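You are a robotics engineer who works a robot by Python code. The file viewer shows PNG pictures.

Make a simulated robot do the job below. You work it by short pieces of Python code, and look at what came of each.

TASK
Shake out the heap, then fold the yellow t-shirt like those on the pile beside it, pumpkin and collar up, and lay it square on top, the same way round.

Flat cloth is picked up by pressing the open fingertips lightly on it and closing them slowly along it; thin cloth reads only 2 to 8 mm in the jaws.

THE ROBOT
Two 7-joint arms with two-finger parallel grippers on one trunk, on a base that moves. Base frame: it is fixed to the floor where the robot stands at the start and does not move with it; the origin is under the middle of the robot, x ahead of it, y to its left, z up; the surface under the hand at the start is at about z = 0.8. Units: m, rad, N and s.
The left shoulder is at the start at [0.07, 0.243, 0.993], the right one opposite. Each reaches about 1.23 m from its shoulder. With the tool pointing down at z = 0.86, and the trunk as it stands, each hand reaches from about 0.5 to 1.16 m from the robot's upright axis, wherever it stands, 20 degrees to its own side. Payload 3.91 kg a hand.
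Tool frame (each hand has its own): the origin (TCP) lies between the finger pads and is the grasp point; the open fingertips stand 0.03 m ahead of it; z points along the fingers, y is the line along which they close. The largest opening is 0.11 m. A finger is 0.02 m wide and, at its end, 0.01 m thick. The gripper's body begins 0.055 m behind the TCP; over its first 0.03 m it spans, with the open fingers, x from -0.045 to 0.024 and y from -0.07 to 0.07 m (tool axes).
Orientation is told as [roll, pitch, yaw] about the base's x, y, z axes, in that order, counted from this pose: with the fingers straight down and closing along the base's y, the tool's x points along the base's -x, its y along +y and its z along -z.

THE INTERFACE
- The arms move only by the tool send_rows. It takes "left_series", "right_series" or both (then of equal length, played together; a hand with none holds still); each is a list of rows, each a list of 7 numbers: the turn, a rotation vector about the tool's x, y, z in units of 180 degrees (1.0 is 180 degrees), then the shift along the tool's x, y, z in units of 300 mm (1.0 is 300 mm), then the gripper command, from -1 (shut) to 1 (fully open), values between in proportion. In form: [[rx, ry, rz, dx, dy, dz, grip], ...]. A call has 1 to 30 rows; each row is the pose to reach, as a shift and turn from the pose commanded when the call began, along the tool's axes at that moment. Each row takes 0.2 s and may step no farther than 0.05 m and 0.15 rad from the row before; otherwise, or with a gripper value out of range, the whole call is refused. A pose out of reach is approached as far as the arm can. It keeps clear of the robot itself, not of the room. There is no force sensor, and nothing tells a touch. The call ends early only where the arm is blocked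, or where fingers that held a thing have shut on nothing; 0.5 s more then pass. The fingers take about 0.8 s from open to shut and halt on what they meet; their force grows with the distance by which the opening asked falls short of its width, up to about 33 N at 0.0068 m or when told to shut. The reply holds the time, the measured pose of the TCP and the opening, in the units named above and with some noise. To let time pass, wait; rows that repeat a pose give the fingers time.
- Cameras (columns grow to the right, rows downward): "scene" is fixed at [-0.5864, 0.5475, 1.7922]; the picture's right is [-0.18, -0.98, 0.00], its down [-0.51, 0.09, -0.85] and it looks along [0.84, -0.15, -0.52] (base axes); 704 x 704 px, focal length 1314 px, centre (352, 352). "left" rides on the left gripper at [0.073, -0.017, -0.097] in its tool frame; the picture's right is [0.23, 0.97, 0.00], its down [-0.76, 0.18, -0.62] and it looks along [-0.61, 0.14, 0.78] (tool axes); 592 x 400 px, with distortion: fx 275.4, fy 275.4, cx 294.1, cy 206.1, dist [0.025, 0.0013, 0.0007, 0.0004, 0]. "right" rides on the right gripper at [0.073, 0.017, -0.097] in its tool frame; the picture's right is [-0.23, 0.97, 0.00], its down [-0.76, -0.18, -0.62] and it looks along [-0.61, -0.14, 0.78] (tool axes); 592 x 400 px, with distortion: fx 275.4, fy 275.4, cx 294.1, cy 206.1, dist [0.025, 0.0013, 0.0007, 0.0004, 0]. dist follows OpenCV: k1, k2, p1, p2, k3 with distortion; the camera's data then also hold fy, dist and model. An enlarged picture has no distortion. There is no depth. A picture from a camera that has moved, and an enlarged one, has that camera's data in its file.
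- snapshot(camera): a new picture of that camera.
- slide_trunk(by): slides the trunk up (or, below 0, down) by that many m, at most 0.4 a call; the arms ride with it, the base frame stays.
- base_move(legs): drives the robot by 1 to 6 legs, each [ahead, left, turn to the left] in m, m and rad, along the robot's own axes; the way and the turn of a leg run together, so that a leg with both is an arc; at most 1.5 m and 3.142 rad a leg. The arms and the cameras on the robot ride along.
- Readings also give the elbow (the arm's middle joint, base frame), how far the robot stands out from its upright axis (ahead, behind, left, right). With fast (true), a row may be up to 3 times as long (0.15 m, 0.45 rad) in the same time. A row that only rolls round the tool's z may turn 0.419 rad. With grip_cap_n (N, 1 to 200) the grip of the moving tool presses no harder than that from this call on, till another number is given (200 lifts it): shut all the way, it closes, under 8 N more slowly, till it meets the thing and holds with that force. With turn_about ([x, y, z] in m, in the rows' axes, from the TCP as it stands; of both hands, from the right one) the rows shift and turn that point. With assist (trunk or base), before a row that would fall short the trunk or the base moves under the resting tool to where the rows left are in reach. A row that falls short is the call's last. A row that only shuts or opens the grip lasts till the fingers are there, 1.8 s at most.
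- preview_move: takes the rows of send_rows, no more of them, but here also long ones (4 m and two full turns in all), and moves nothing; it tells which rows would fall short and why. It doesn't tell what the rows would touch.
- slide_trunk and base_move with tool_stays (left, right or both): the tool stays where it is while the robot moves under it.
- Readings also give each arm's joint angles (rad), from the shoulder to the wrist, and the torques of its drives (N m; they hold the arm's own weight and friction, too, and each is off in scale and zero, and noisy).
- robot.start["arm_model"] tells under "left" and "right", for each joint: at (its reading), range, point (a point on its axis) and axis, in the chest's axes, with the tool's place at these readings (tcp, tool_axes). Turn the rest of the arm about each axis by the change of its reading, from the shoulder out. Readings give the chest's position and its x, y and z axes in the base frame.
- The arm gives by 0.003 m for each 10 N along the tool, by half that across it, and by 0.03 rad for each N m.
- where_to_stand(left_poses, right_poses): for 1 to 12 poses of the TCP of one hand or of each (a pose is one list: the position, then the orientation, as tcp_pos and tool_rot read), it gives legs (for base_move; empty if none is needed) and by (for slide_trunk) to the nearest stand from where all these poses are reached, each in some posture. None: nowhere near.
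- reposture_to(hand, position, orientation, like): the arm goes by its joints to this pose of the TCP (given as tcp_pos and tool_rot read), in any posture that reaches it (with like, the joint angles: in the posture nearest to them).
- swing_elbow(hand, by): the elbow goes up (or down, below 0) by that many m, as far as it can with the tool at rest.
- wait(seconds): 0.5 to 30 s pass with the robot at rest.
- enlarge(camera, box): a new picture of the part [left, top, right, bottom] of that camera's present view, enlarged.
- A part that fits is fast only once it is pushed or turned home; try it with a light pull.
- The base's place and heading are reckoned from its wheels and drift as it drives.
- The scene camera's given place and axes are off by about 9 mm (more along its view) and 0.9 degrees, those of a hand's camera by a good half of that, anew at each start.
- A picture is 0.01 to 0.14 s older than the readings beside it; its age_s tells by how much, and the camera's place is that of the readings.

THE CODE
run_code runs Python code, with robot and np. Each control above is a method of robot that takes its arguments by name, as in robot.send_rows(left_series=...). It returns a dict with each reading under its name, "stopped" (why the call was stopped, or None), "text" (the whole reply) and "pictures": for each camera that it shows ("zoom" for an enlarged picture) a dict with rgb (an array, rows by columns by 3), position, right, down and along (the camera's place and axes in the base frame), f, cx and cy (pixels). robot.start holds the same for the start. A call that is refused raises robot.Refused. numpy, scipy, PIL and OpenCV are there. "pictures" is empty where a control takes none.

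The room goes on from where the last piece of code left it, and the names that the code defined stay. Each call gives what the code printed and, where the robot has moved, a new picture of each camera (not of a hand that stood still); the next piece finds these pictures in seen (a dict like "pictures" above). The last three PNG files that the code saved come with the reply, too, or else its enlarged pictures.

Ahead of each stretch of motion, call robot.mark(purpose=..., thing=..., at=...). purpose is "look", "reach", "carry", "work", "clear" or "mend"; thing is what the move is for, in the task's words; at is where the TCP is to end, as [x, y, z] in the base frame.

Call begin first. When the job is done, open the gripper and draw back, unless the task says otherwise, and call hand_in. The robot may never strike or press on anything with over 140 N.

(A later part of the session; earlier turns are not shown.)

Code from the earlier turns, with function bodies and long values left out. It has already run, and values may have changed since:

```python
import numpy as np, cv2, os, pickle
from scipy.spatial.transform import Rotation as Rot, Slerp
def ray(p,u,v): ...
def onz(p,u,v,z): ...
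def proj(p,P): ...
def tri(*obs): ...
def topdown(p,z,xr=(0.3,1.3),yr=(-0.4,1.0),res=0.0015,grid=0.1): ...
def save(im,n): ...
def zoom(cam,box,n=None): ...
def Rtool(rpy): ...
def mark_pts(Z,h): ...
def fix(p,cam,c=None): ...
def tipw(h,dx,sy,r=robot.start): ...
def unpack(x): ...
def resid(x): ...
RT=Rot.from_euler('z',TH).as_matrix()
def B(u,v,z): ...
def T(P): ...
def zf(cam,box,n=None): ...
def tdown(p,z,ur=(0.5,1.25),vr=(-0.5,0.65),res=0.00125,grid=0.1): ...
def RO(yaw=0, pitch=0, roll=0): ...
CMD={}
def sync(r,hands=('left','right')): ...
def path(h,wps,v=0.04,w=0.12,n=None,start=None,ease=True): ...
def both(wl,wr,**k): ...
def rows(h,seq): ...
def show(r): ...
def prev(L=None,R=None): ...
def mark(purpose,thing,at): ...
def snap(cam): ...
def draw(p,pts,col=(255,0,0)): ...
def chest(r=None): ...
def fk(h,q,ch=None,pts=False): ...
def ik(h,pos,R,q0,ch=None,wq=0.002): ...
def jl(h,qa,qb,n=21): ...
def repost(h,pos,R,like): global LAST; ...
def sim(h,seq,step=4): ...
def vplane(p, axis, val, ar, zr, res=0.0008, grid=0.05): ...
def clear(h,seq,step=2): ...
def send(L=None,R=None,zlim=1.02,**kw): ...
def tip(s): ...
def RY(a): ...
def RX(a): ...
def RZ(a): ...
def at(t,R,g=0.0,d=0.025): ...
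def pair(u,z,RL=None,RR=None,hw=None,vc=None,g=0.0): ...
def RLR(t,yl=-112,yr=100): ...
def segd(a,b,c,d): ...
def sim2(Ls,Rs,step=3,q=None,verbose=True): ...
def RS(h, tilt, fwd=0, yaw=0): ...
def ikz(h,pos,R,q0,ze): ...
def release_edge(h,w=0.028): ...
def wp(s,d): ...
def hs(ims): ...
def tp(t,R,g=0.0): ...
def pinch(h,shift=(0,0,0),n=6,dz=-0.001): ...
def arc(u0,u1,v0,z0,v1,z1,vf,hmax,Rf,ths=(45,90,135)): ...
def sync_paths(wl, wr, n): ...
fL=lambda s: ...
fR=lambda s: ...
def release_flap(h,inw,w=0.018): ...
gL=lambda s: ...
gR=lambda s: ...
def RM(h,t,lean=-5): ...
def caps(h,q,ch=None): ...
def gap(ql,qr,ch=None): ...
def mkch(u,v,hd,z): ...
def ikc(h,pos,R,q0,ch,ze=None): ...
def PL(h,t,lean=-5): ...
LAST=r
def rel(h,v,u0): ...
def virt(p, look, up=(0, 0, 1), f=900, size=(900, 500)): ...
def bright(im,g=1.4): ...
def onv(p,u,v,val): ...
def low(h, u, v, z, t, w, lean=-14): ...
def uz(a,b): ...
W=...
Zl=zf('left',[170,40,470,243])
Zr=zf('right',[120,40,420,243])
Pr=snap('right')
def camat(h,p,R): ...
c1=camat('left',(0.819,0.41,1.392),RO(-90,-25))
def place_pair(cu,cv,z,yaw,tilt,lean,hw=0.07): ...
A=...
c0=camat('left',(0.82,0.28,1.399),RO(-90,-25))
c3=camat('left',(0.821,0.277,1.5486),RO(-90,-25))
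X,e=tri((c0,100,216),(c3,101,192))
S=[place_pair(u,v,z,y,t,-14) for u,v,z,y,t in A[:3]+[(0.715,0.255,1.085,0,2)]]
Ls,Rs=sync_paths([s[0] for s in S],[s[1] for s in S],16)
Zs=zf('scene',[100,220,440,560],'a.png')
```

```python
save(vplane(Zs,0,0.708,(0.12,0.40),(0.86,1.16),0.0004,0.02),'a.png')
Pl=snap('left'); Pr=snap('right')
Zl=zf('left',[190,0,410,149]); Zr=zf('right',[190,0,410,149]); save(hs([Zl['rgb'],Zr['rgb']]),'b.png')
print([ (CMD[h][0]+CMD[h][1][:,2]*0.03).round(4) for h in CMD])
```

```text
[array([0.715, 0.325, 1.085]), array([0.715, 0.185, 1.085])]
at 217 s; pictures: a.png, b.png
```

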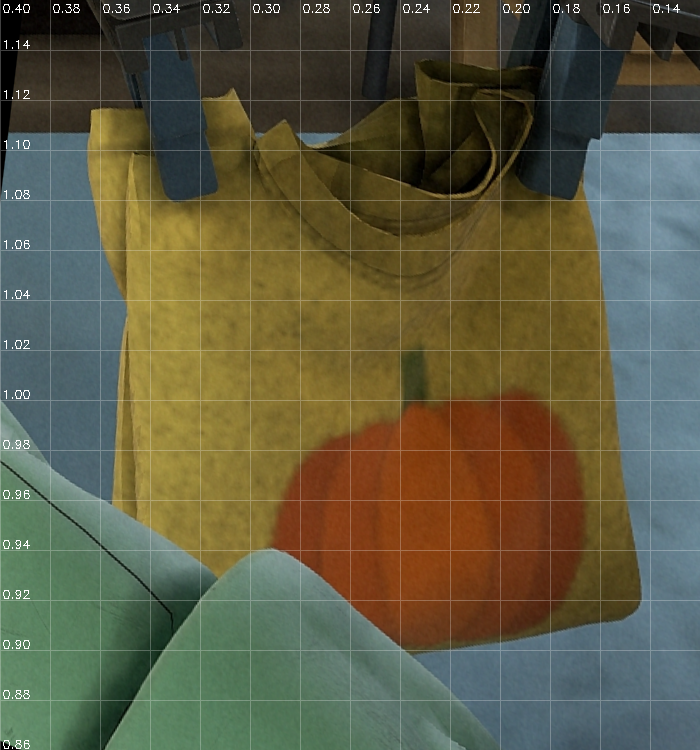

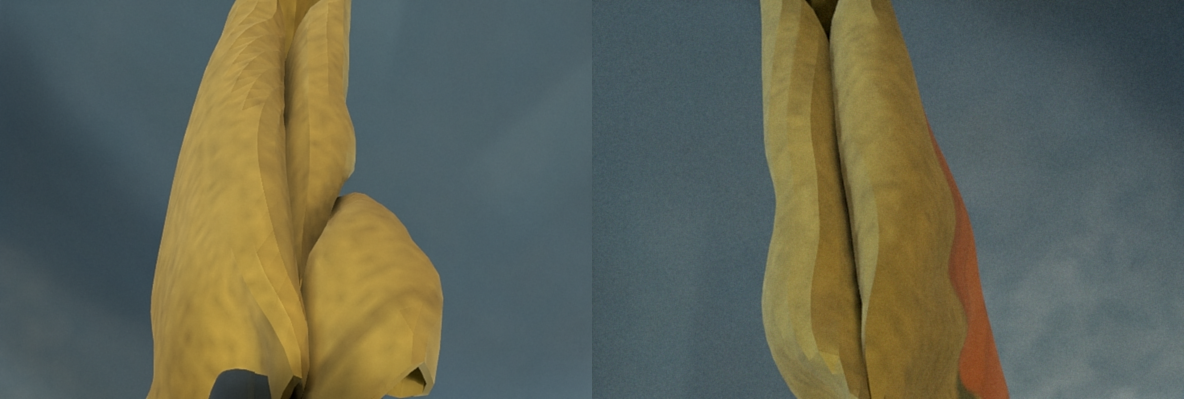

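```python
S=[place_pair(0.712,0.30,1.10,-35,0,-12,0.072),place_pair(0.708,0.385,1.105,-90,0,-9,0.074)]
Ls,Rs=both([s[0] for s in S],[s[1] for s in S],v=0.03,w=0.1)
# keep the grips a fixed distance apart along the whole turn
n=20; ss=np.arange(1,n+1)/n; ss=ss*ss*(3-2*ss)
S=[place_pair(0.715-0.007*s,0.255+0.13*s,1.085+0.02*s,-90*s,2*(1-s),-14+5*s,0.07+0.004*s) for s in ss]
Ls=[s[0] for s in S]; Rs=[s[1] for s in S]
sim2(Ls,Rs,4); prev(Ls,Rs)
mark('carry','folded yellow t-shirt, to the pile',Rs[-1][0])
r=send(Ls,Rs,zlim=1.03)
if r:
    mark('carry','folded yellow t-shirt, to the pile',Rs[-1][0]-np.array([0,0.45,0]))
    r=robot.base_move(legs=[[0.0,-0.45,0.0]]); LAST=r; sync(r); show(r); print(r['robot x, y, heading'])
```

```text
gap [0.1, 0.1, 0.09, 0.09, 0.09, 0.07] err [0. 0.] elbow z [1.38 1.37] 
  qL [1.79, 0.66, -1.83, 1.59, 1.86, -1.54, -2.26] qR [1.9, 0.16, -1.86, 1.79, 1.68, -1.29, 1.59]
every row is in reach
left [0.7878 0.3858 1.1336] rpy [ 1.000e-01 -9.200e+00 -1.799e+02] w 0.0078 err [ 0.0011  0.0008 -0.001 ] elb [0.47 0.75 1.38] q [1.79, 0.66, -1.82, 1.6, 1.86, -1.55, -2.24] tq [50.52, -2.99, 20.74, -4.54, -0.23, -0.39, 0.25]
right [0.6301 0.3839 1.1358] rpy [ 0.1 -8.9  0.2] w 0.0073 err [ 0.0008 -0.0011  0.0012] elb [ 0.54 -0.1   1.46] q [1.92, 0.18, -1.86, 1.82, 1.68, -1.28, 1.6] tq [32.72, 3.81, 19.32, -5.84, -0.19, 0.4, -0.28]
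clock 221.7 stopped None chest z 1.2921
left [ 0.7879 -0.072   1.1339] rpy [ 1.000e-01 -9.300e+00 -1.799e+02] w 0.0078 err [0. 0. 0.] elb [0.47 0.29 1.38] q [1.79, 0.66, -1.82, 1.6, 1.86, -1.55, -2.24] tq [50.66, -1.63, 21.19, -5.04, -0.41, -0.33, 0.13]
right [ 0.6301 -0.0737  1.1362] rpy [ 0.2 -8.9 -0.3] w 0.0073 err [0. 0. 0.] elb [ 0.54 -0.56  1.46] q [1.92, 0.18, -1.86, 1.82, 1.68, -1.28, 1.61] tq [31.6, 3.07, 19.67, -5.87, 0.04, 0.02, -0.2]
clock 225.0 stopped None chest z 1.2921
[0.0544, -0.2521, 0.363]
at 225 s; pictures: scene, right, left
```

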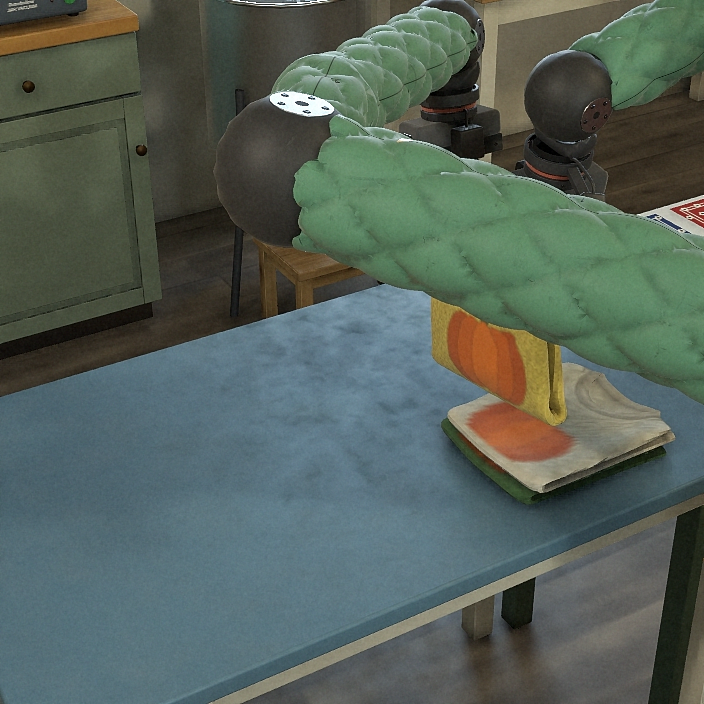

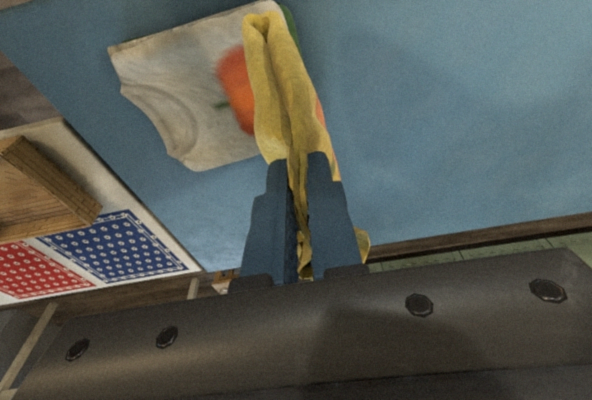

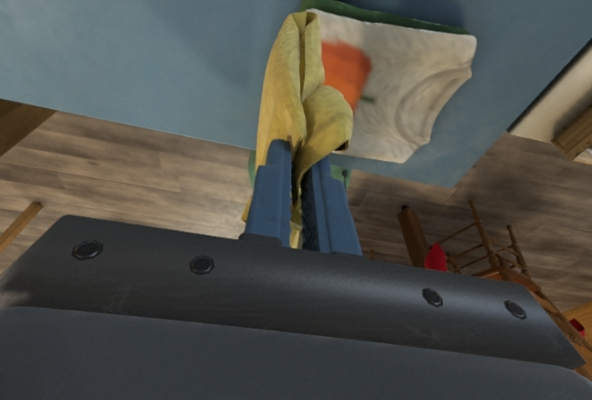

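```python
Pl=snap('left'); Pr=snap('right'); Zl=zf('left',[240,0,500,176]); Zr=zf('right',[80,0,350,182]); Zs=zf('scene',[420,270,690,540],'c.png')
save(hs([Zl['rgb'],Zr['rgb']]),'b.png')
save(hs([tdown(p,0.835,(0.56,0.86),(-0.36,-0.02),0.0007,0.05) for p in (Zl,Zr,Zs)]),'a.png')
```

```text
at 228 s; pictures: c.png, b.png, a.png
```

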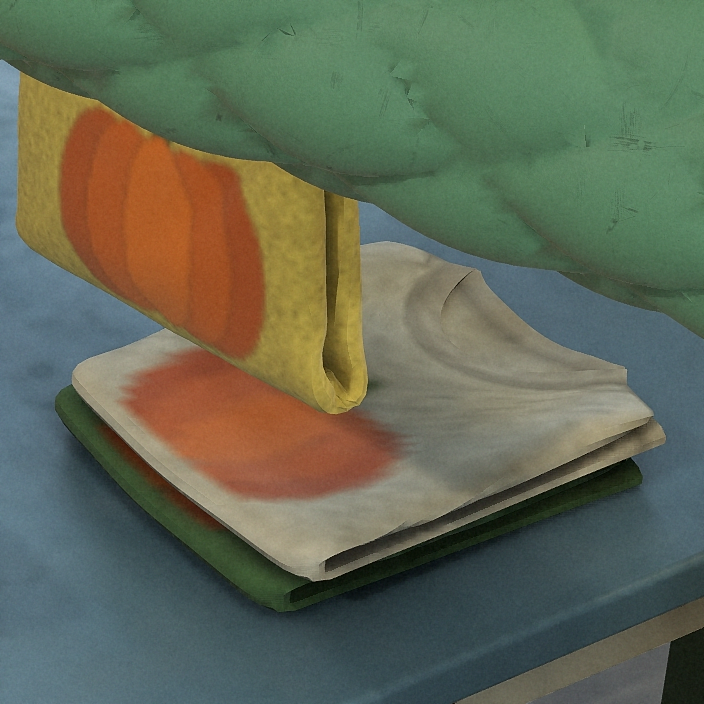

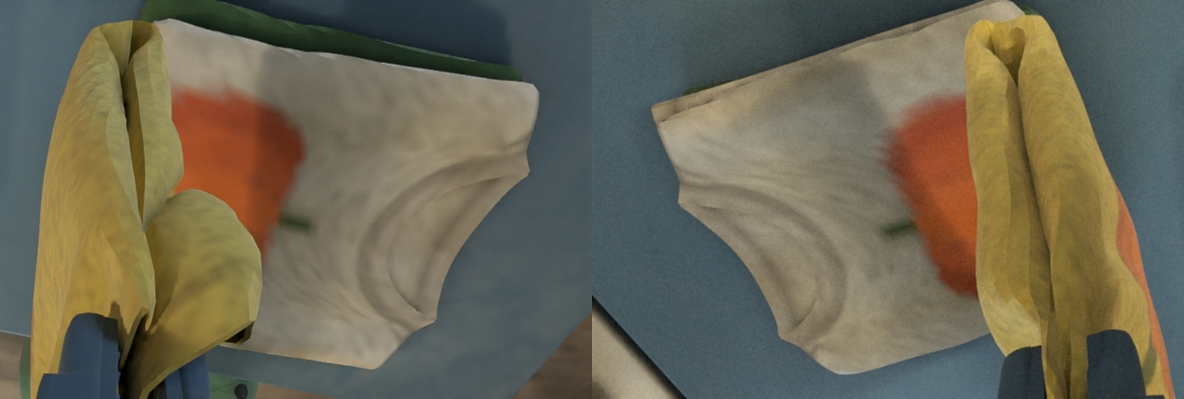

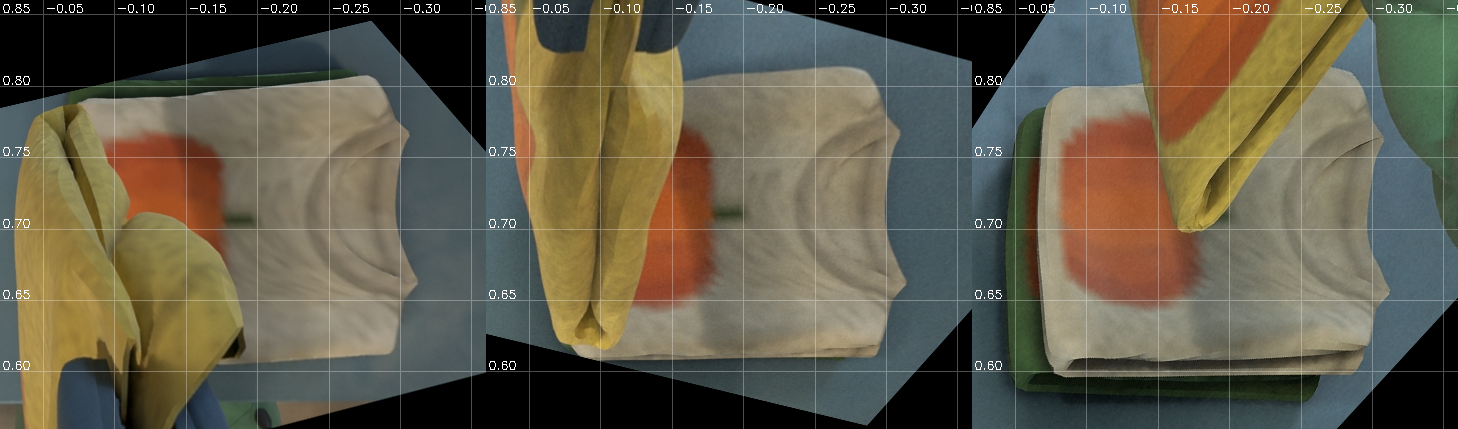

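```python
for nm,a,b in [('near bottom',(Zs,343,408),(Zr,418,24)),('far bottom',(Zs,19,238),(Zl,112,22)),('stem',(Zl,309,226),(Zr,292,233)),('collar near',(Zl,435,322),(Zr,87,203)),('collar far',(Zl,528,173),(Zr,188,336)),('shoulder near',(Zl,372,369),(Zr,64,125))]:
    X,e=tri(a,b); print(nm,T(X).round(3),e)
print([ (CMD[h][0]+CMD[h][1][:,2]*0.03).round(4) for h in CMD])
```

```text
near bottom [ 0.6   -0.083  0.928] [0.0031, 0.0031]
far bottom [ 0.803 -0.052  0.917] [0.0017, 0.0017]
stem [ 0.708 -0.196  0.84 ] [0.0015, 0.0015]
collar near [ 0.662 -0.313  0.835] [0.0, 0.0]
collar far [ 0.767 -0.307  0.835] [0.0011, 0.0011]
shoulder near [ 0.618 -0.288  0.844] [0.0017, 0.0017]
[array([ 0.7831, -0.072 ,  1.1043]), array([ 0.6347, -0.0736,  1.1066])]
at 228 s; pictures: none, as the robot has not moved
```

```python
def pp(cu,vl,vr,zl,zr,t,lean=-8,hw=0.0745):
    return tp((cu+hw,vl,zl),PL('left',t,lean)),tp((cu-hw,vr,zr),PL('right',t,lean))
K=[pp(0.709,-0.088,-0.072,1.06,1.053,2),pp(0.709,-0.098,-0.076,1.026,1.018,6),pp(0.711,-0.15,-0.135,1.003,0.996,18),pp(0.714,-0.205,-0.197,0.955,0.95,33),pp(0.716,-0.245,-0.241,0.90,0.898,45),pp(0.717,-0.260,-0.258,0.866,0.866,50)]
Ls,Rs=sync_paths([k[0] for k in K],[k[1] for k in K],26)
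sim2(Ls,Rs,3); prev(Ls,Rs); sim('left',Ls,8); sim('right',Rs,8)
```

```text
gap [0.07, 0.07, 0.07, 0.07, 0.08, 0.08, 0.08, 0.08, 0.08, 0.08] err [0. 0.] elbow z [1.26 1.2 ] 
  qL [1.55, -0.05, -2.19, 1.07, 1.6, -1.86, -1.99] qR [1.39, 0.78, -1.92, 1.95, 1.56, -0.33, 1.08]
every row is in reach
left [ 1.78  0.66 -1.82  1.58  1.86 -1.54 -2.26] 0.0 elb [0.48 0.29 1.38] wr [ 0.82 -0.07  1.32]
left [ 1.73  0.58 -1.89  1.58  1.76 -1.5  -2.19] 0.0 elb [0.5  0.26 1.35] wr [ 0.81 -0.12  1.24]
left [ 1.68  0.2  -2.05  1.36  1.66 -1.73 -2.  ] 0.0 elb [0.57 0.06 1.33] wr [ 0.82 -0.32  1.14]
left [ 1.55 -0.05 -2.18  1.07  1.59 -1.86 -1.99] 0.0 elb [ 0.57 -0.07  1.26] wr [ 0.82 -0.43  1.01]
left [ 1.54 -0.05 -2.18  1.07  1.59 -1.87 -1.99] 0.0 elb [ 0.57 -0.07  1.26] wr [ 0.82 -0.43  1.01]
right [ 1.9   0.17 -1.87  1.8   1.68 -1.27  1.59] 0.0 elb [ 0.55 -0.55  1.45] wr [ 0.6  -0.07  1.32]
right [ 1.79  0.2  -1.92  1.83  1.56 -1.13  1.63] 0.0 elb [ 0.56 -0.57  1.4 ] wr [ 0.6  -0.1   1.23]
right [ 1.6   0.61 -1.92  2.01  1.35 -0.68  1.52] 0.0 elb [ 0.5  -0.78  1.29] wr [ 0.61 -0.32  1.13]
right [ 1.37  0.78 -1.89  1.95  1.54 -0.35  1.09] 0.0 elb [ 0.44 -0.85  1.2 ] wr [ 0.61 -0.42  1.01]
right [ 1.36  0.78 -1.89  1.95  1.55 -0.35  1.08] 0.0 elb [ 0.44 -0.85  1.19] wr [ 0.61 -0.42  1.01]
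at 232 s; pictures: scene
```

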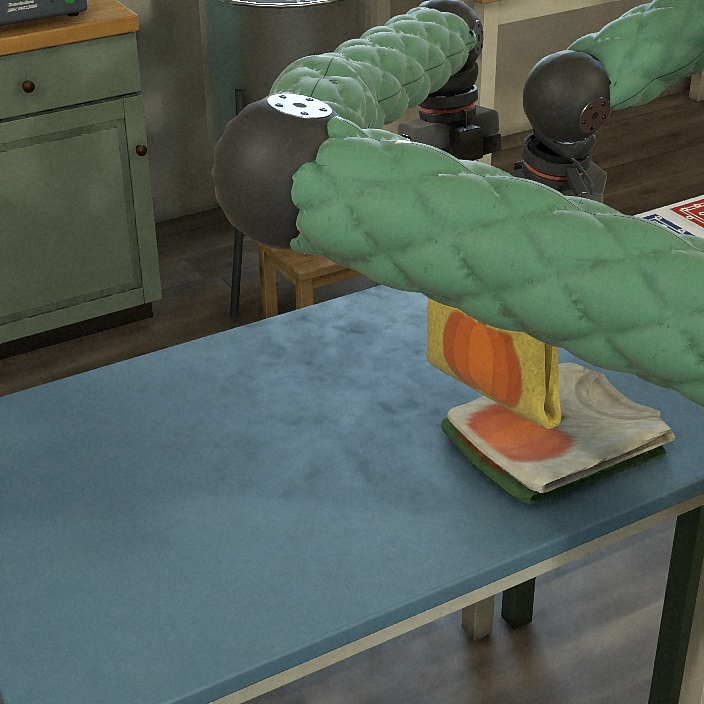

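```python
Ls,Rs=sync_paths([k[0] for k in K[:2]],[k[1] for k in K[:2]],8)
mark('carry','folded yellow t-shirt, onto the pile',K[-1][1][0])
r=send(Ls,Rs,zlim=1.03)
Zl=zf('left',[200,0,500,203]); Zr=zf('right',[80,0,380,203]); Zs=zf('scene',[410,300,690,580],'c.png')
save(hs([Zl['rgb'],Zr['rgb']]),'b.png')
```

```text
left [ 0.7882 -0.1009  1.0553] rpy [  -6.    -7.7 -179.1] w 0.0078 err [ 0.0005  0.0003 -0.0002] elb [0.49 0.26 1.36] q [1.73, 0.59, -1.88, 1.6, 1.74, -1.51, -2.17] tq [51.98, -1.53, 21.13, -3.59, -0.31, -0.45, 0.18]
right [ 0.6306 -0.0789  1.0475] rpy [ 5.9 -7.9 -0.7] w 0.0073 err [ 0.0003  0.0002 -0.    ] elb [ 0.56 -0.57  1.4 ] q [1.81, 0.21, -1.92, 1.85, 1.56, -1.13, 1.64] tq [33.07, 1.04, 20.26, -4.25, -0.15, 0.46, -0.27]
clock 234.5 stopped None chest z 1.2922
at 235 s; pictures: scene, right, left, c.png, b.png
```

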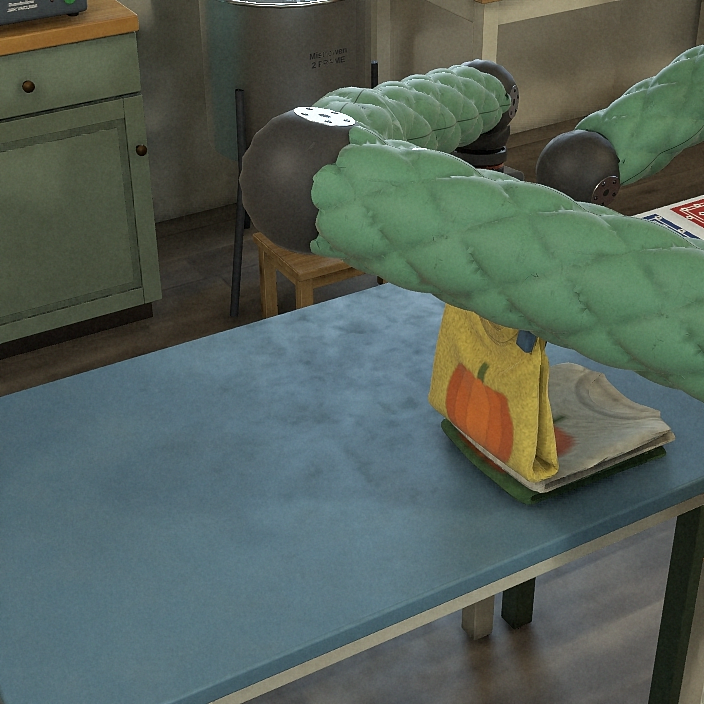

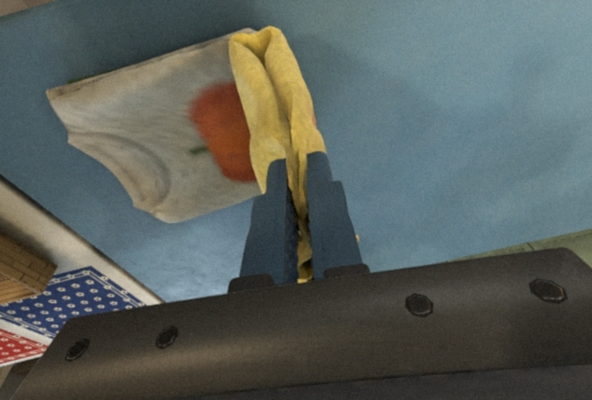

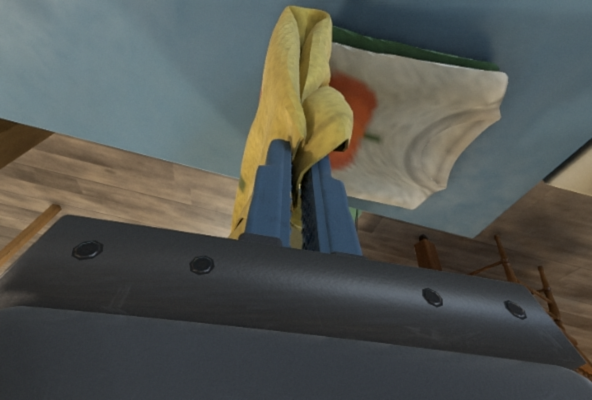

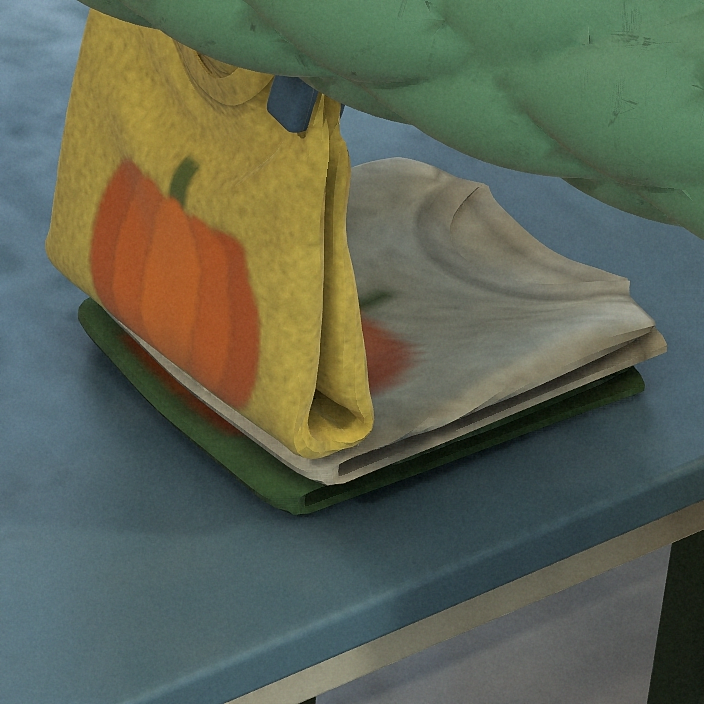

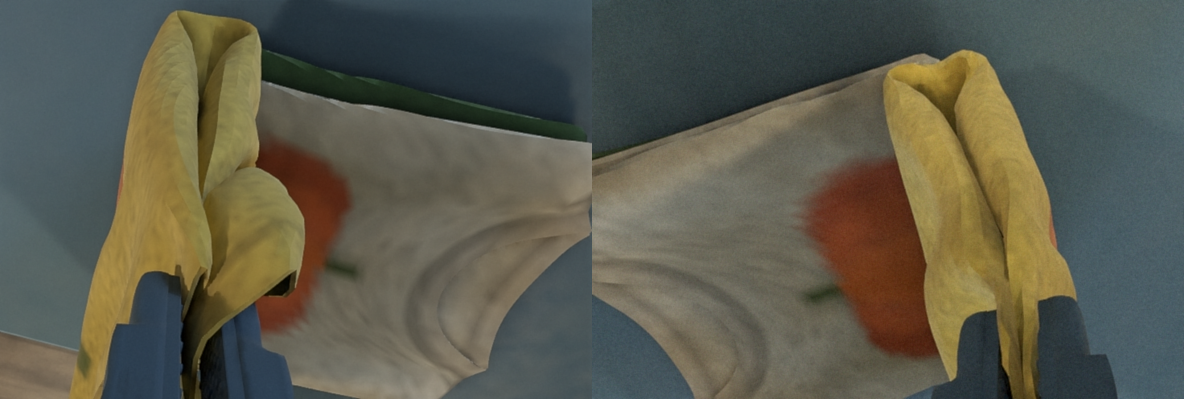

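```python
import inspect
print(CMD)
p=snap('scene')
z=zf('scene',[380,240,700,560],'z1.png')
```

```text
{'left': (array([ 0.78767519, -0.10110534,  1.0555453 ]), array([[ 9.90268069e-01,  1.24900090e-16, -1.39173101e-01],
       [ 1.45475504e-02, -9.94521895e-01,  1.03511199e-01],
       [-1.38410696e-01, -1.04528463e-01, -9.84843277e-01]]), 0.0), 'right': (array([ 0.63032481, -0.07910534,  1.0475453 ]), array([[-9.90268069e-01, -8.67361738e-19,  1.39173101e-01],
       [ 1.45475504e-02,  9.94521895e-01,  1.03511199e-01],
       [-1.38410696e-01,  1.04528463e-01, -9.84843277e-01]]), 0.0)}
at 235 s; pictures: z1.png
```

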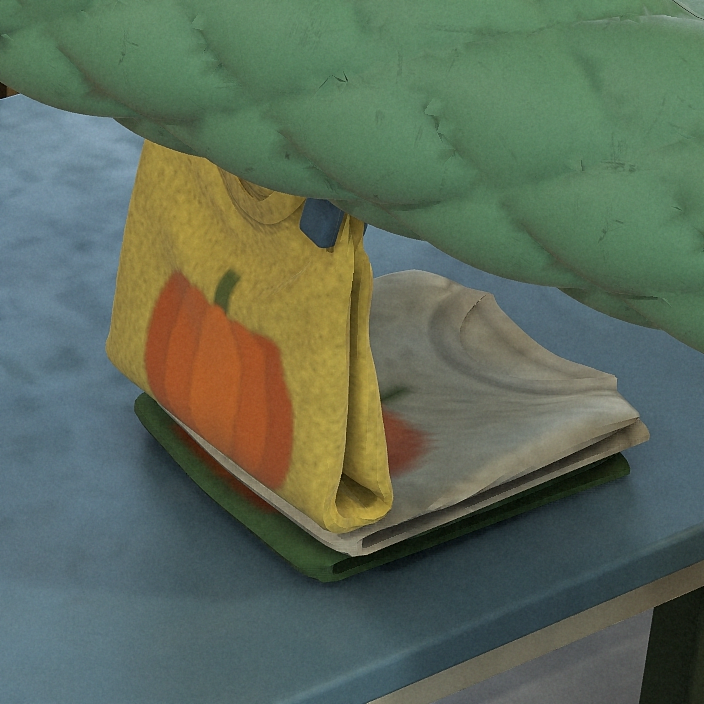

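```python
pl=snap('left'); pr=snap('right')
from PIL import Image
Image.fromarray(np.vstack([pl['rgb'],pr['rgb']])).resize((888,1200)).save('h.png')
Image.fromarray(p['rgb']).save('s.png')
```

```text
at 235 s; pictures: h.png, s.png
```

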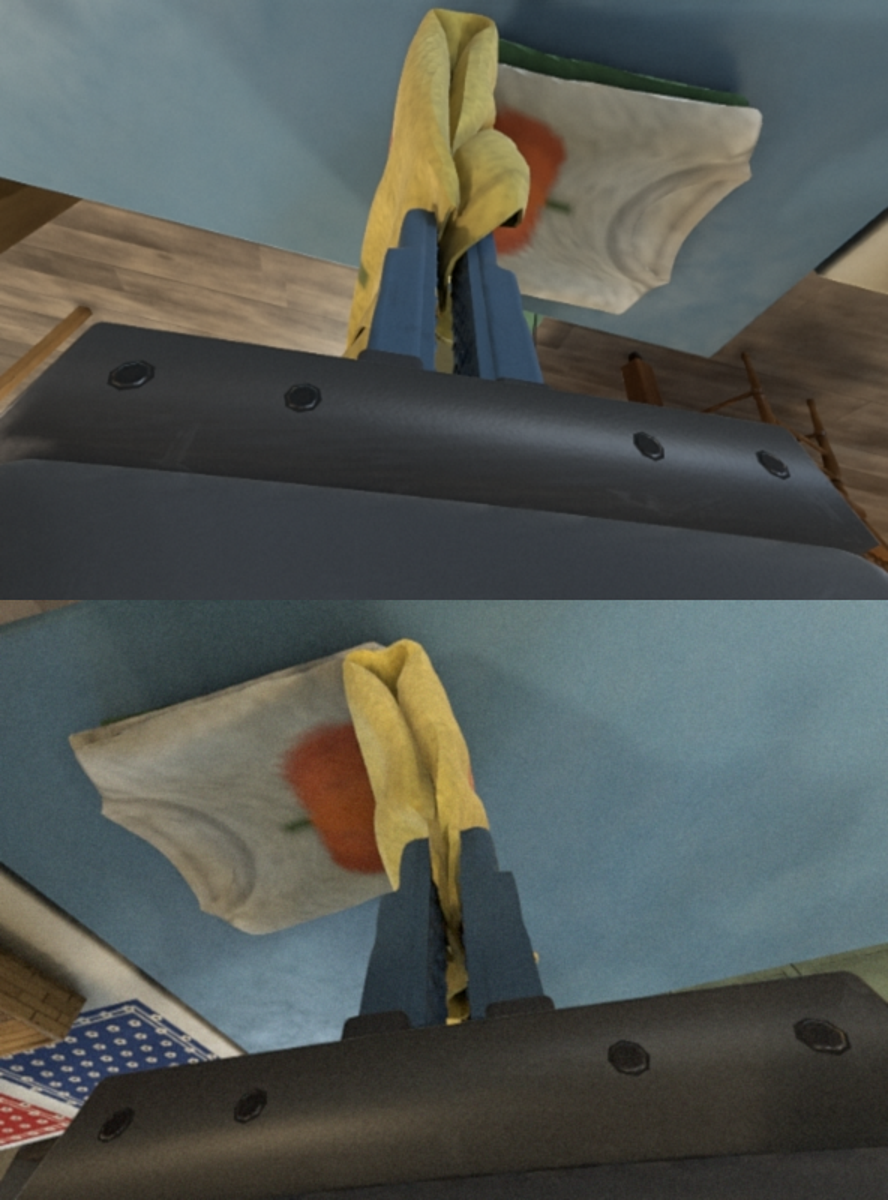

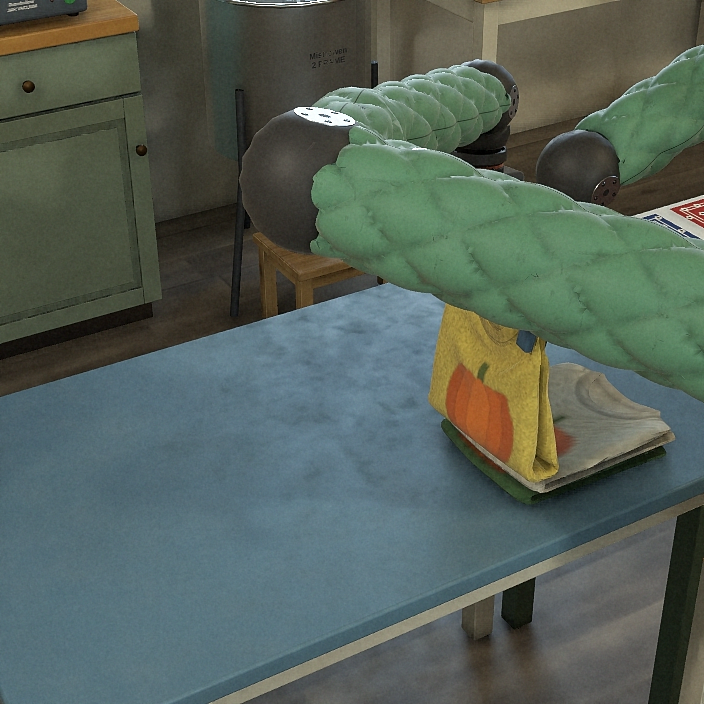

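```python
print('far', tri((z,108,352),(pl,436/1.5,12/1.5)))
print('near', tri((z,333,530),(pr,412/1.5,42/1.5)))
print('near back', tri((z,388,514),(pr,350/1.5,55/1.5)))
for nm,(a,b,zz) in dict(wn=(358,552,0.835),gn=(328,578,0.812),gf=(137,400,0.812),ws=(648,438,0.835),gs=(628,466,0.812)).items():
    print(nm,onz(z,a,b,zz))
```

```text
far (array([0.78109242, 0.23033035, 0.84936012]), [0.0013, 0.0013])
near (array([0.59255554, 0.15203713, 0.85087408]), [0.0015, 0.0015])
near back (array([0.60376748, 0.11755306, 0.84815878]), [0.001, 0.001])
wn [0.5903965  0.13632679 0.835     ]
gn [0.59954828 0.14884753 0.812     ]
gf [0.78266069 0.21295703 0.812     ]
ws [ 0.66195261 -0.05459121  0.835     ]
gs [ 0.66798795 -0.04783771  0.812     ]
at 235 s; pictures: none, as the robot has not moved
```

```python
K2=[pp(0.706,-0.15,-0.135,1.003,0.996,18), pp(0.707,-0.205,-0.197,0.955,0.95,33), pp(0.708,-0.245,-0.241,0.90,0.898,45), pp(0.709,-0.259,-0.256,0.868,0.868,50)]
Ls,Rs=sync_paths([k[0] for k in K2],[k[1] for k in K2],18)
print(sim2(Ls,Rs,3))
```

```text
gap [0.07, 0.08, 0.08, 0.08, 0.08, 0.08, 0.08] err [0. 0.] elbow z [1.26 1.21] 
  qL [1.55, -0.04, -2.18, 1.1, 1.59, -1.87, -1.97] qR [1.41, 0.78, -1.94, 1.97, 1.52, -0.31, 1.13]
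(array([ 1.550778  , -0.0425457 , -2.17746876,  1.10140844,  1.59439466,
       -1.86951158, -1.97243801]), array([ 1.40776292,  0.7773283 , -1.94358253,  1.97069991,  1.51657875,
       -0.30993263,  1.13243586]))
at 235 s; pictures: none, as the robot has not moved
```

```python
mark('carry','yellow t-shirt onto the pile',K2[-1][1][0])
r=send(Ls,Rs,zlim=1.03)
z=zf('scene',[400,290,700,590],'z1.png')
```

```text
left [ 0.7883 -0.2807  0.887 ] rpy [ -50.3   -5.  -173.9] w 0.0075 err [ 0.0006  0.001  -0.0001] elb [ 0.57 -0.06  1.27] q [1.57, -0.03, -2.18, 1.13, 1.6, -1.86, -1.96] tq [57.14, 0.42, 15.56, -6.15, -0.44, -1.22, 0.27]
right [ 0.6316 -0.2812  0.8875] rpy [50.5 -5.  -5.9] w 0.0073 err [ 0.0013 -0.0025  0.0004] elb [ 0.43 -0.85  1.22] q [1.41, 0.78, -1.94, 1.98, 1.51, -0.31, 1.14] tq [27.51, 3.38, 17.68, 5.53, 0.02, 0.96, -0.39]
clock 239.4 stopped None chest z 1.293
at 240 s; pictures: scene, right, left, z1.png
```

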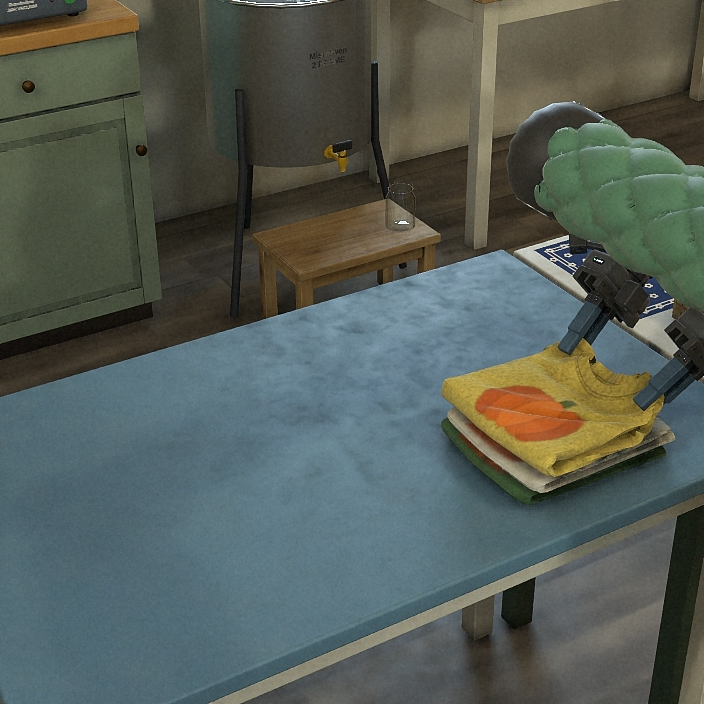

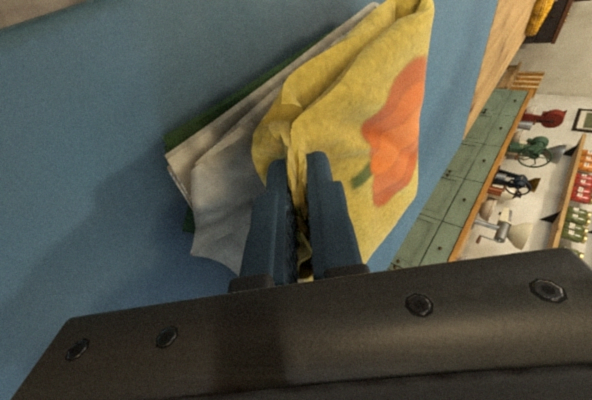

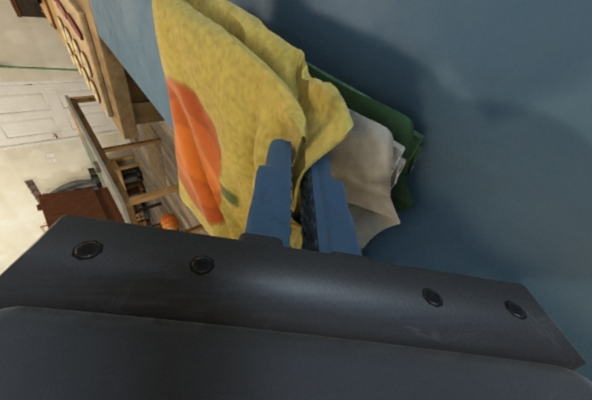

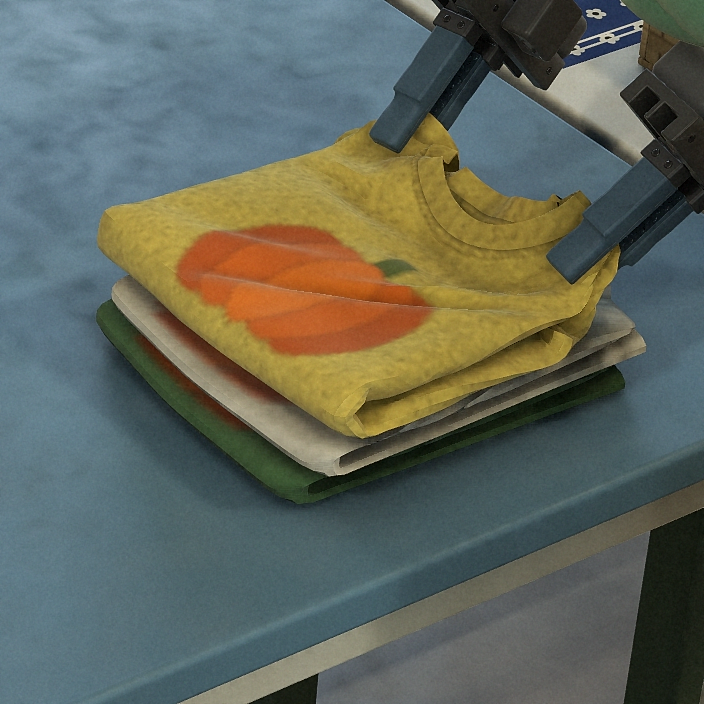

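```python
pl=snap('left'); pr=snap('right')
for nm,(a,b,zz) in dict(yn=(350,420,0.86),yf=(102,232,0.862),wn=(335,465,0.835),wf=(116,292,0.835),gn=(302,492,0.812),gf=(100,315,0.812),ws=(644,345,0.835),gs=(622,382,0.812)).items():
    print(nm,T(onz(z,a,b,zz)))
im=tdown(z,0.855,(0.52,0.92),(-0.4,0.0),0.0006,0.05)
print(type(im))
save(im,'td.png')
Image.fromarray(np.vstack([pl['rgb'],pr['rgb']])).resize((888,1200)).save('h.png')
```

```text
yn [ 0.60496981 -0.09306807  0.86      ]
yf [ 0.80894197 -0.08021005  0.862     ]
wn [ 0.60455028 -0.08544975  0.835     ]
wf [ 0.7891261  -0.07702484  0.835     ]
gn [ 0.61831795 -0.07687952  0.812     ]
gf [ 0.80249664 -0.0761711   0.812     ]
ws [ 0.60286541 -0.28898744  0.835     ]
gs [ 0.60618586 -0.28009663  0.812     ]
<class 'numpy.ndarray'>
at 240 s; pictures: td.png, h.png
```

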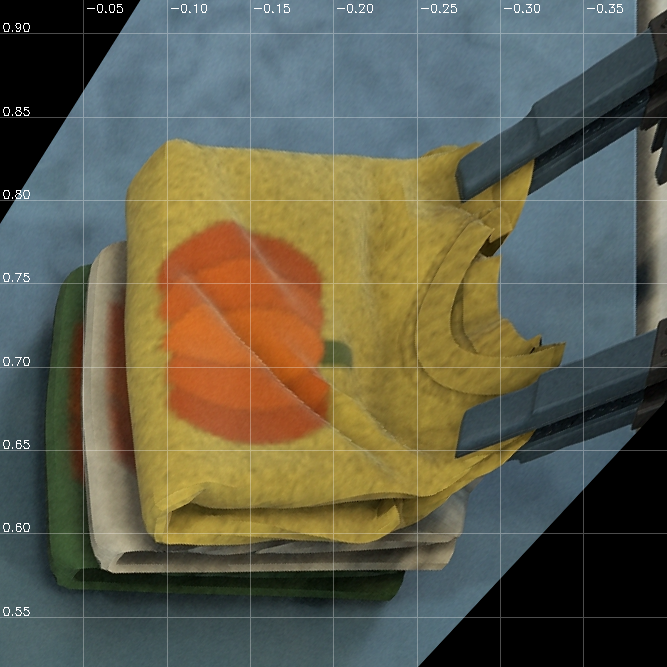

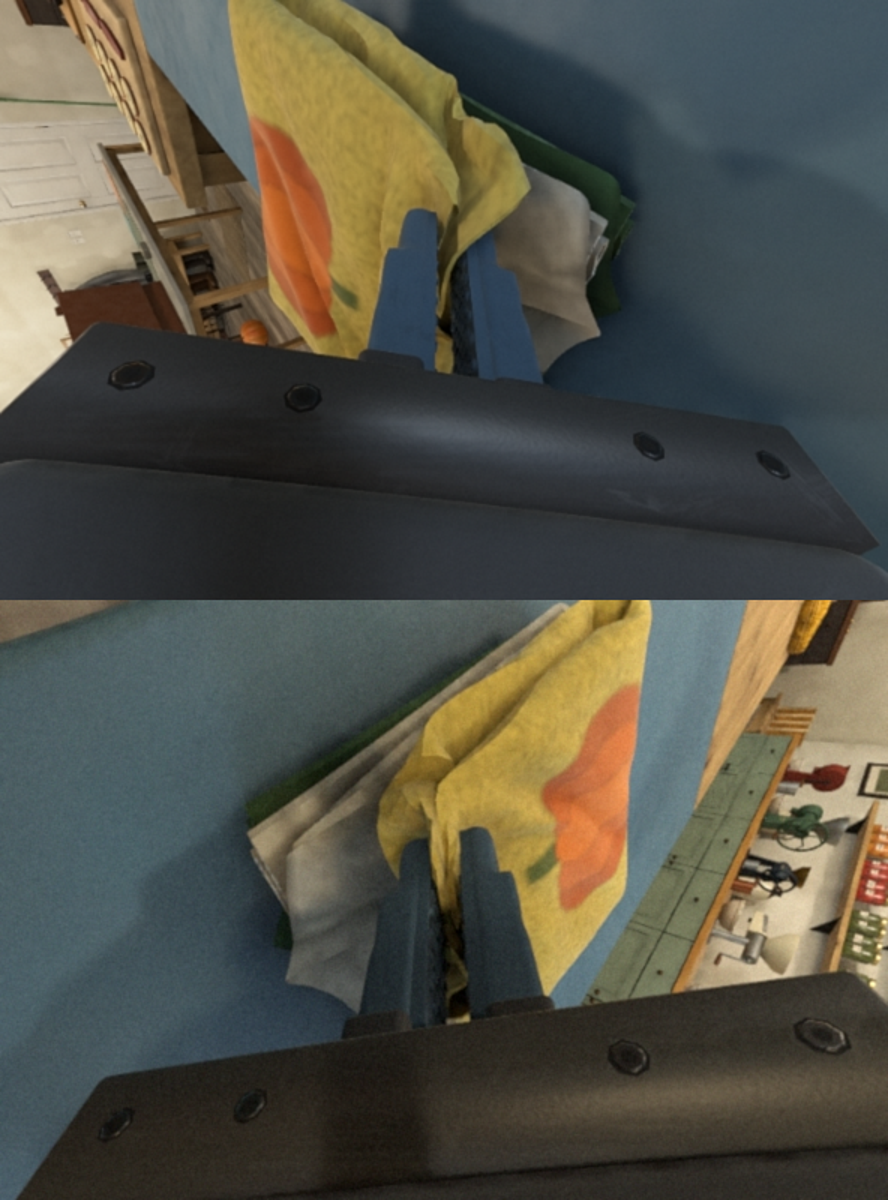

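```python
zb=zf('scene',[560,180,704,400],'zb.png')
Image.fromarray(robot.start['pictures']['scene']['rgb']).save('s0.png')
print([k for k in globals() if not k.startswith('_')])
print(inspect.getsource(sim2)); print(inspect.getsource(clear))
```

```text
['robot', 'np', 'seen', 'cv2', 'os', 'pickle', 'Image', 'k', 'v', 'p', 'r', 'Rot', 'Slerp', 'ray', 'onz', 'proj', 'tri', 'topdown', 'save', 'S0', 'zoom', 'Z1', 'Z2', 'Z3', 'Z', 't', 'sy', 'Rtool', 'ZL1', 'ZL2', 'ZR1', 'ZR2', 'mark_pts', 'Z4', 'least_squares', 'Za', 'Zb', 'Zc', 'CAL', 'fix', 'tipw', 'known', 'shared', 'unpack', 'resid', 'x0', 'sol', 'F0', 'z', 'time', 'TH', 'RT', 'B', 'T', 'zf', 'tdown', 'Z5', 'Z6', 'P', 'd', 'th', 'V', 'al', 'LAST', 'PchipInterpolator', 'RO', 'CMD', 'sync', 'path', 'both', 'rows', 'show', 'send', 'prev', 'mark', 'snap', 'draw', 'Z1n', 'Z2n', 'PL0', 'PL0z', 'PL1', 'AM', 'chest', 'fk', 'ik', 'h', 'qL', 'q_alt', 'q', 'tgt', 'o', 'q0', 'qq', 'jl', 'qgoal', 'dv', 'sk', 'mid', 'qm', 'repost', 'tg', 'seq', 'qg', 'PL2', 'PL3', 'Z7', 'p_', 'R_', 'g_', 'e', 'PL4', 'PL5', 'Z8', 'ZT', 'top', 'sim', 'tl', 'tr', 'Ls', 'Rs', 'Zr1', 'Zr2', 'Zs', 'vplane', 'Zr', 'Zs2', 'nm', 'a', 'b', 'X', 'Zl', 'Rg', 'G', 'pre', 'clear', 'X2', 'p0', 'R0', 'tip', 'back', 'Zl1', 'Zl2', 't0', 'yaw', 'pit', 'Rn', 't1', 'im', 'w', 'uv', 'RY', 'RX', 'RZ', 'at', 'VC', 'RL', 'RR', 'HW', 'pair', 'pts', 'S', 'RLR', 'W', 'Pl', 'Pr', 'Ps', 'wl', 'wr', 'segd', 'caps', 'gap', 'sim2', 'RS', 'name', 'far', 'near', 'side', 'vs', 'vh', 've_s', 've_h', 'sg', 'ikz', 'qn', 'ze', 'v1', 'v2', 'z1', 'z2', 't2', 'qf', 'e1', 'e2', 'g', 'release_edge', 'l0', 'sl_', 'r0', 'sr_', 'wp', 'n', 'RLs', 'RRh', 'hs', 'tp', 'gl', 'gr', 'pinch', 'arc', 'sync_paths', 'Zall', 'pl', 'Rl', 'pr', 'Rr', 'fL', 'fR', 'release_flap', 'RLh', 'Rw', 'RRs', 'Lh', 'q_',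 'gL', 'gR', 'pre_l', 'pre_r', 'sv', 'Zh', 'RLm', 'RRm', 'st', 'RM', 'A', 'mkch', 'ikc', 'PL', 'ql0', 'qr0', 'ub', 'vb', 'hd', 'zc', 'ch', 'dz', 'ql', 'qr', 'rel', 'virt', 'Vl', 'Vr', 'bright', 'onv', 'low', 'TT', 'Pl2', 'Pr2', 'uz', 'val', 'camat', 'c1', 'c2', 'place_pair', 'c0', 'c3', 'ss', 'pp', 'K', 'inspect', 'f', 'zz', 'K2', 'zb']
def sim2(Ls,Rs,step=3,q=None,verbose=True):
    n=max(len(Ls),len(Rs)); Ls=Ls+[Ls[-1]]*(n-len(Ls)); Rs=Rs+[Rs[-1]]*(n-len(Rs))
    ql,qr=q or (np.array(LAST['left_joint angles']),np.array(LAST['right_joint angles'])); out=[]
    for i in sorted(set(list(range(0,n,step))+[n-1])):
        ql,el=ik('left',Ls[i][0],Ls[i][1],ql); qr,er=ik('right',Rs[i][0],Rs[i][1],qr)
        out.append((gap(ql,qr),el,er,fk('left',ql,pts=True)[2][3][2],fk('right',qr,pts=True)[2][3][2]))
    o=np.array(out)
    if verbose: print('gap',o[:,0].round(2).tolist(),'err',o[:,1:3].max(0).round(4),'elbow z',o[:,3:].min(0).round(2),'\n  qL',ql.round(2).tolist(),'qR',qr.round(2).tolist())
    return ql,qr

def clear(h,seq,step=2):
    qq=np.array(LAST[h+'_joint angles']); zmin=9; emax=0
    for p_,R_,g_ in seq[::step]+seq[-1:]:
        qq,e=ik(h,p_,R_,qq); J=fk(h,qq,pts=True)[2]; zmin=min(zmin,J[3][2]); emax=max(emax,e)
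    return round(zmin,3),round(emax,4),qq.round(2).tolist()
at 240 s; pictures: zb.png, s0.png
```

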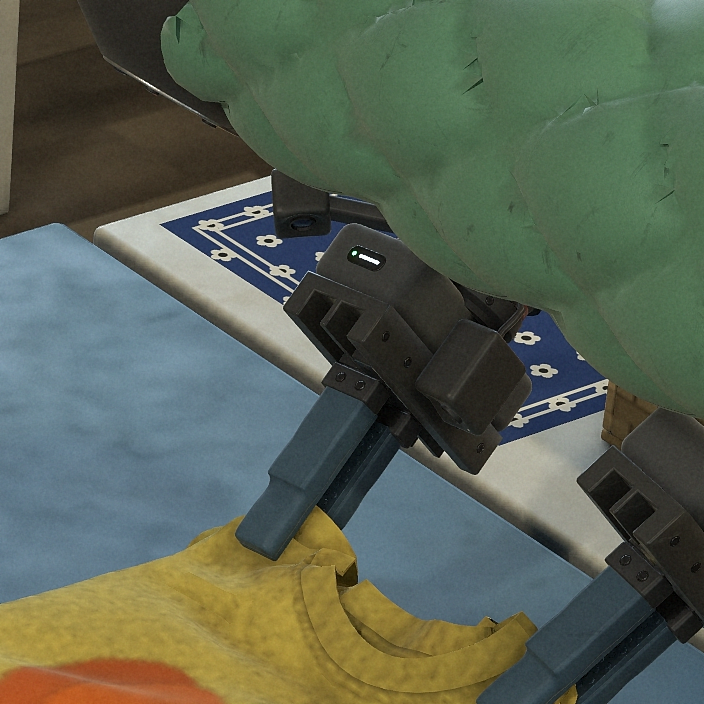

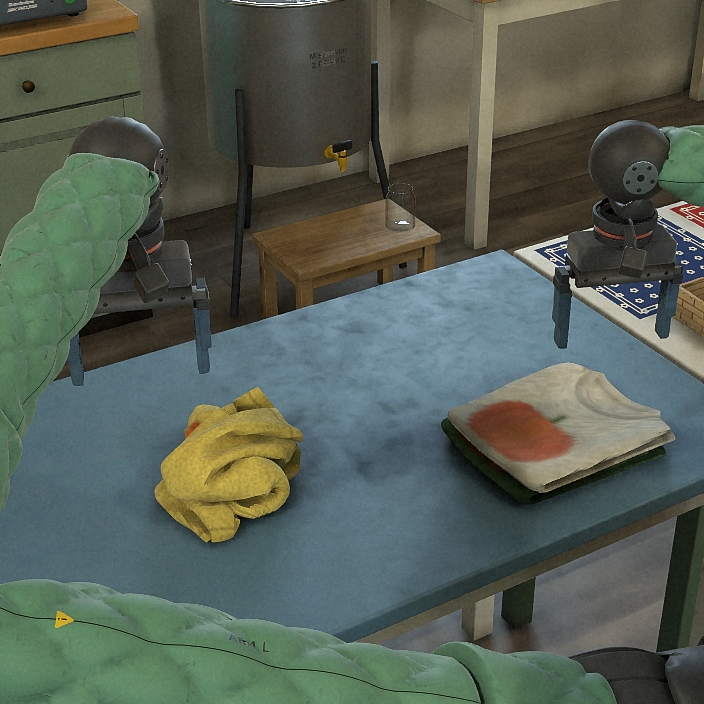

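```python
def ppg(g,*a,**k):
    l,r_=pp(*a,**k); return (l[0],l[1],g),(r_[0],r_[1],g)
g=0.028
seq=[ppg(g,0.709,-0.260,-0.256,0.866,0.866,50),
     ppg(g,0.709,-0.260,-0.256,0.865,0.865,50),
     ppg(g,0.709,-0.260,-0.256,0.865,0.865,50),
     ppg(g,0.709,-0.263,-0.259,0.865,0.865,50),
     ppg(g,0.709,-0.270,-0.266,0.866,0.866,50),
     ppg(g,0.709,-0.280,-0.276,0.868,0.868,50),
     ppg(g,0.709,-0.291,-0.287,0.870,0.870,50),
     ppg(g,0.709,-0.303,-0.299,0.873,0.873,50),
     ppg(g,0.709,-0.316,-0.313,0.878,0.878,49),
     ppg(g,0.709,-0.330,-0.328,0.887,0.887,47),
     ppg(0.035,0.709,-0.343,-0.342,0.903,0.903,43,hw=0.076),
     ppg(0.05,0.709,-0.351,-0.351,0.925,0.925,38,hw=0.08),
     ppg(0.065,0.709,-0.354,-0.354,0.948,0.948,33,hw=0.085),
     ppg(0.08,0.709,-0.355,-0.355,0.965,0.965,29,hw=0.089),
     ppg(0.09,0.709,-0.355,-0.355,0.972,0.972,27,hw=0.09)]
Ls=[s[0] for s in seq]; Rs=[s[1] for s in seq]
sim2(Ls,Rs,2); print(prev(Ls,Rs))
```

```text
gap [0.08, 0.08, 0.08, 0.08, 0.07, 0.08, 0.1, 0.11] err [0. 0.] elbow z [1.26 1.21] 
  qL [1.64, 0.01, -1.95, 1.15, 1.71, -1.73, -2.01] qR [1.68, 0.88, -1.97, 2.14, 1.46, -0.78, 1.3]
every row is in reach
None
at 240 s; pictures: scene
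```

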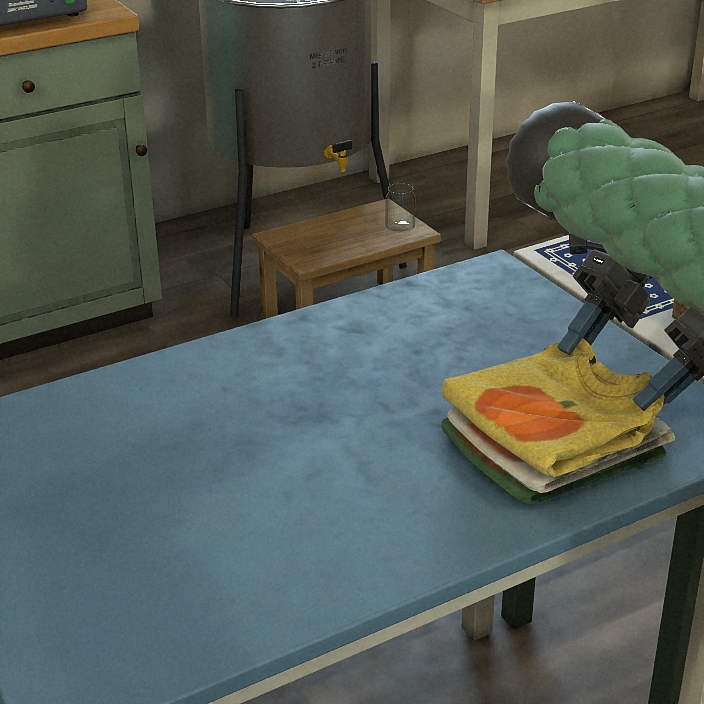

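```python
mark('clear','yellow t-shirt',Rs[-1][0])
r=send(Ls[:10],Rs[:10],zlim=1.03)
z=zf('scene',[400,290,700,590],'z1.png')
```

```text
left [ 0.7874 -0.3507  0.9074] rpy [ -47.4   -5.6 -174.1] w 0.0286 err [-0.0003  0.0011  0.0001] elb [ 0.56 -0.11  1.27] q [1.57, -0.12, -2.14, 1.04, 1.65, -1.88, -1.97] tq [55.43, 0.33, 15.06, -6.54, -0.61, -1.0, 0.15]
right [ 0.6297 -0.3494  0.9081] rpy [47.2 -5.5 -5.8] w 0.0281 err [-0.0007  0.0004  0.0008] elb [ 0.39 -0.9   1.24] q [1.46, 0.9, -1.94, 2.03, 1.63, -0.4, 0.99] tq [27.47, 2.27, 17.56, 4.17, 0.09, 1.15, -0.27]
clock 242.6 stopped None chest z 1.2922
at 243 s; pictures: scene, right, left, z1.png
```

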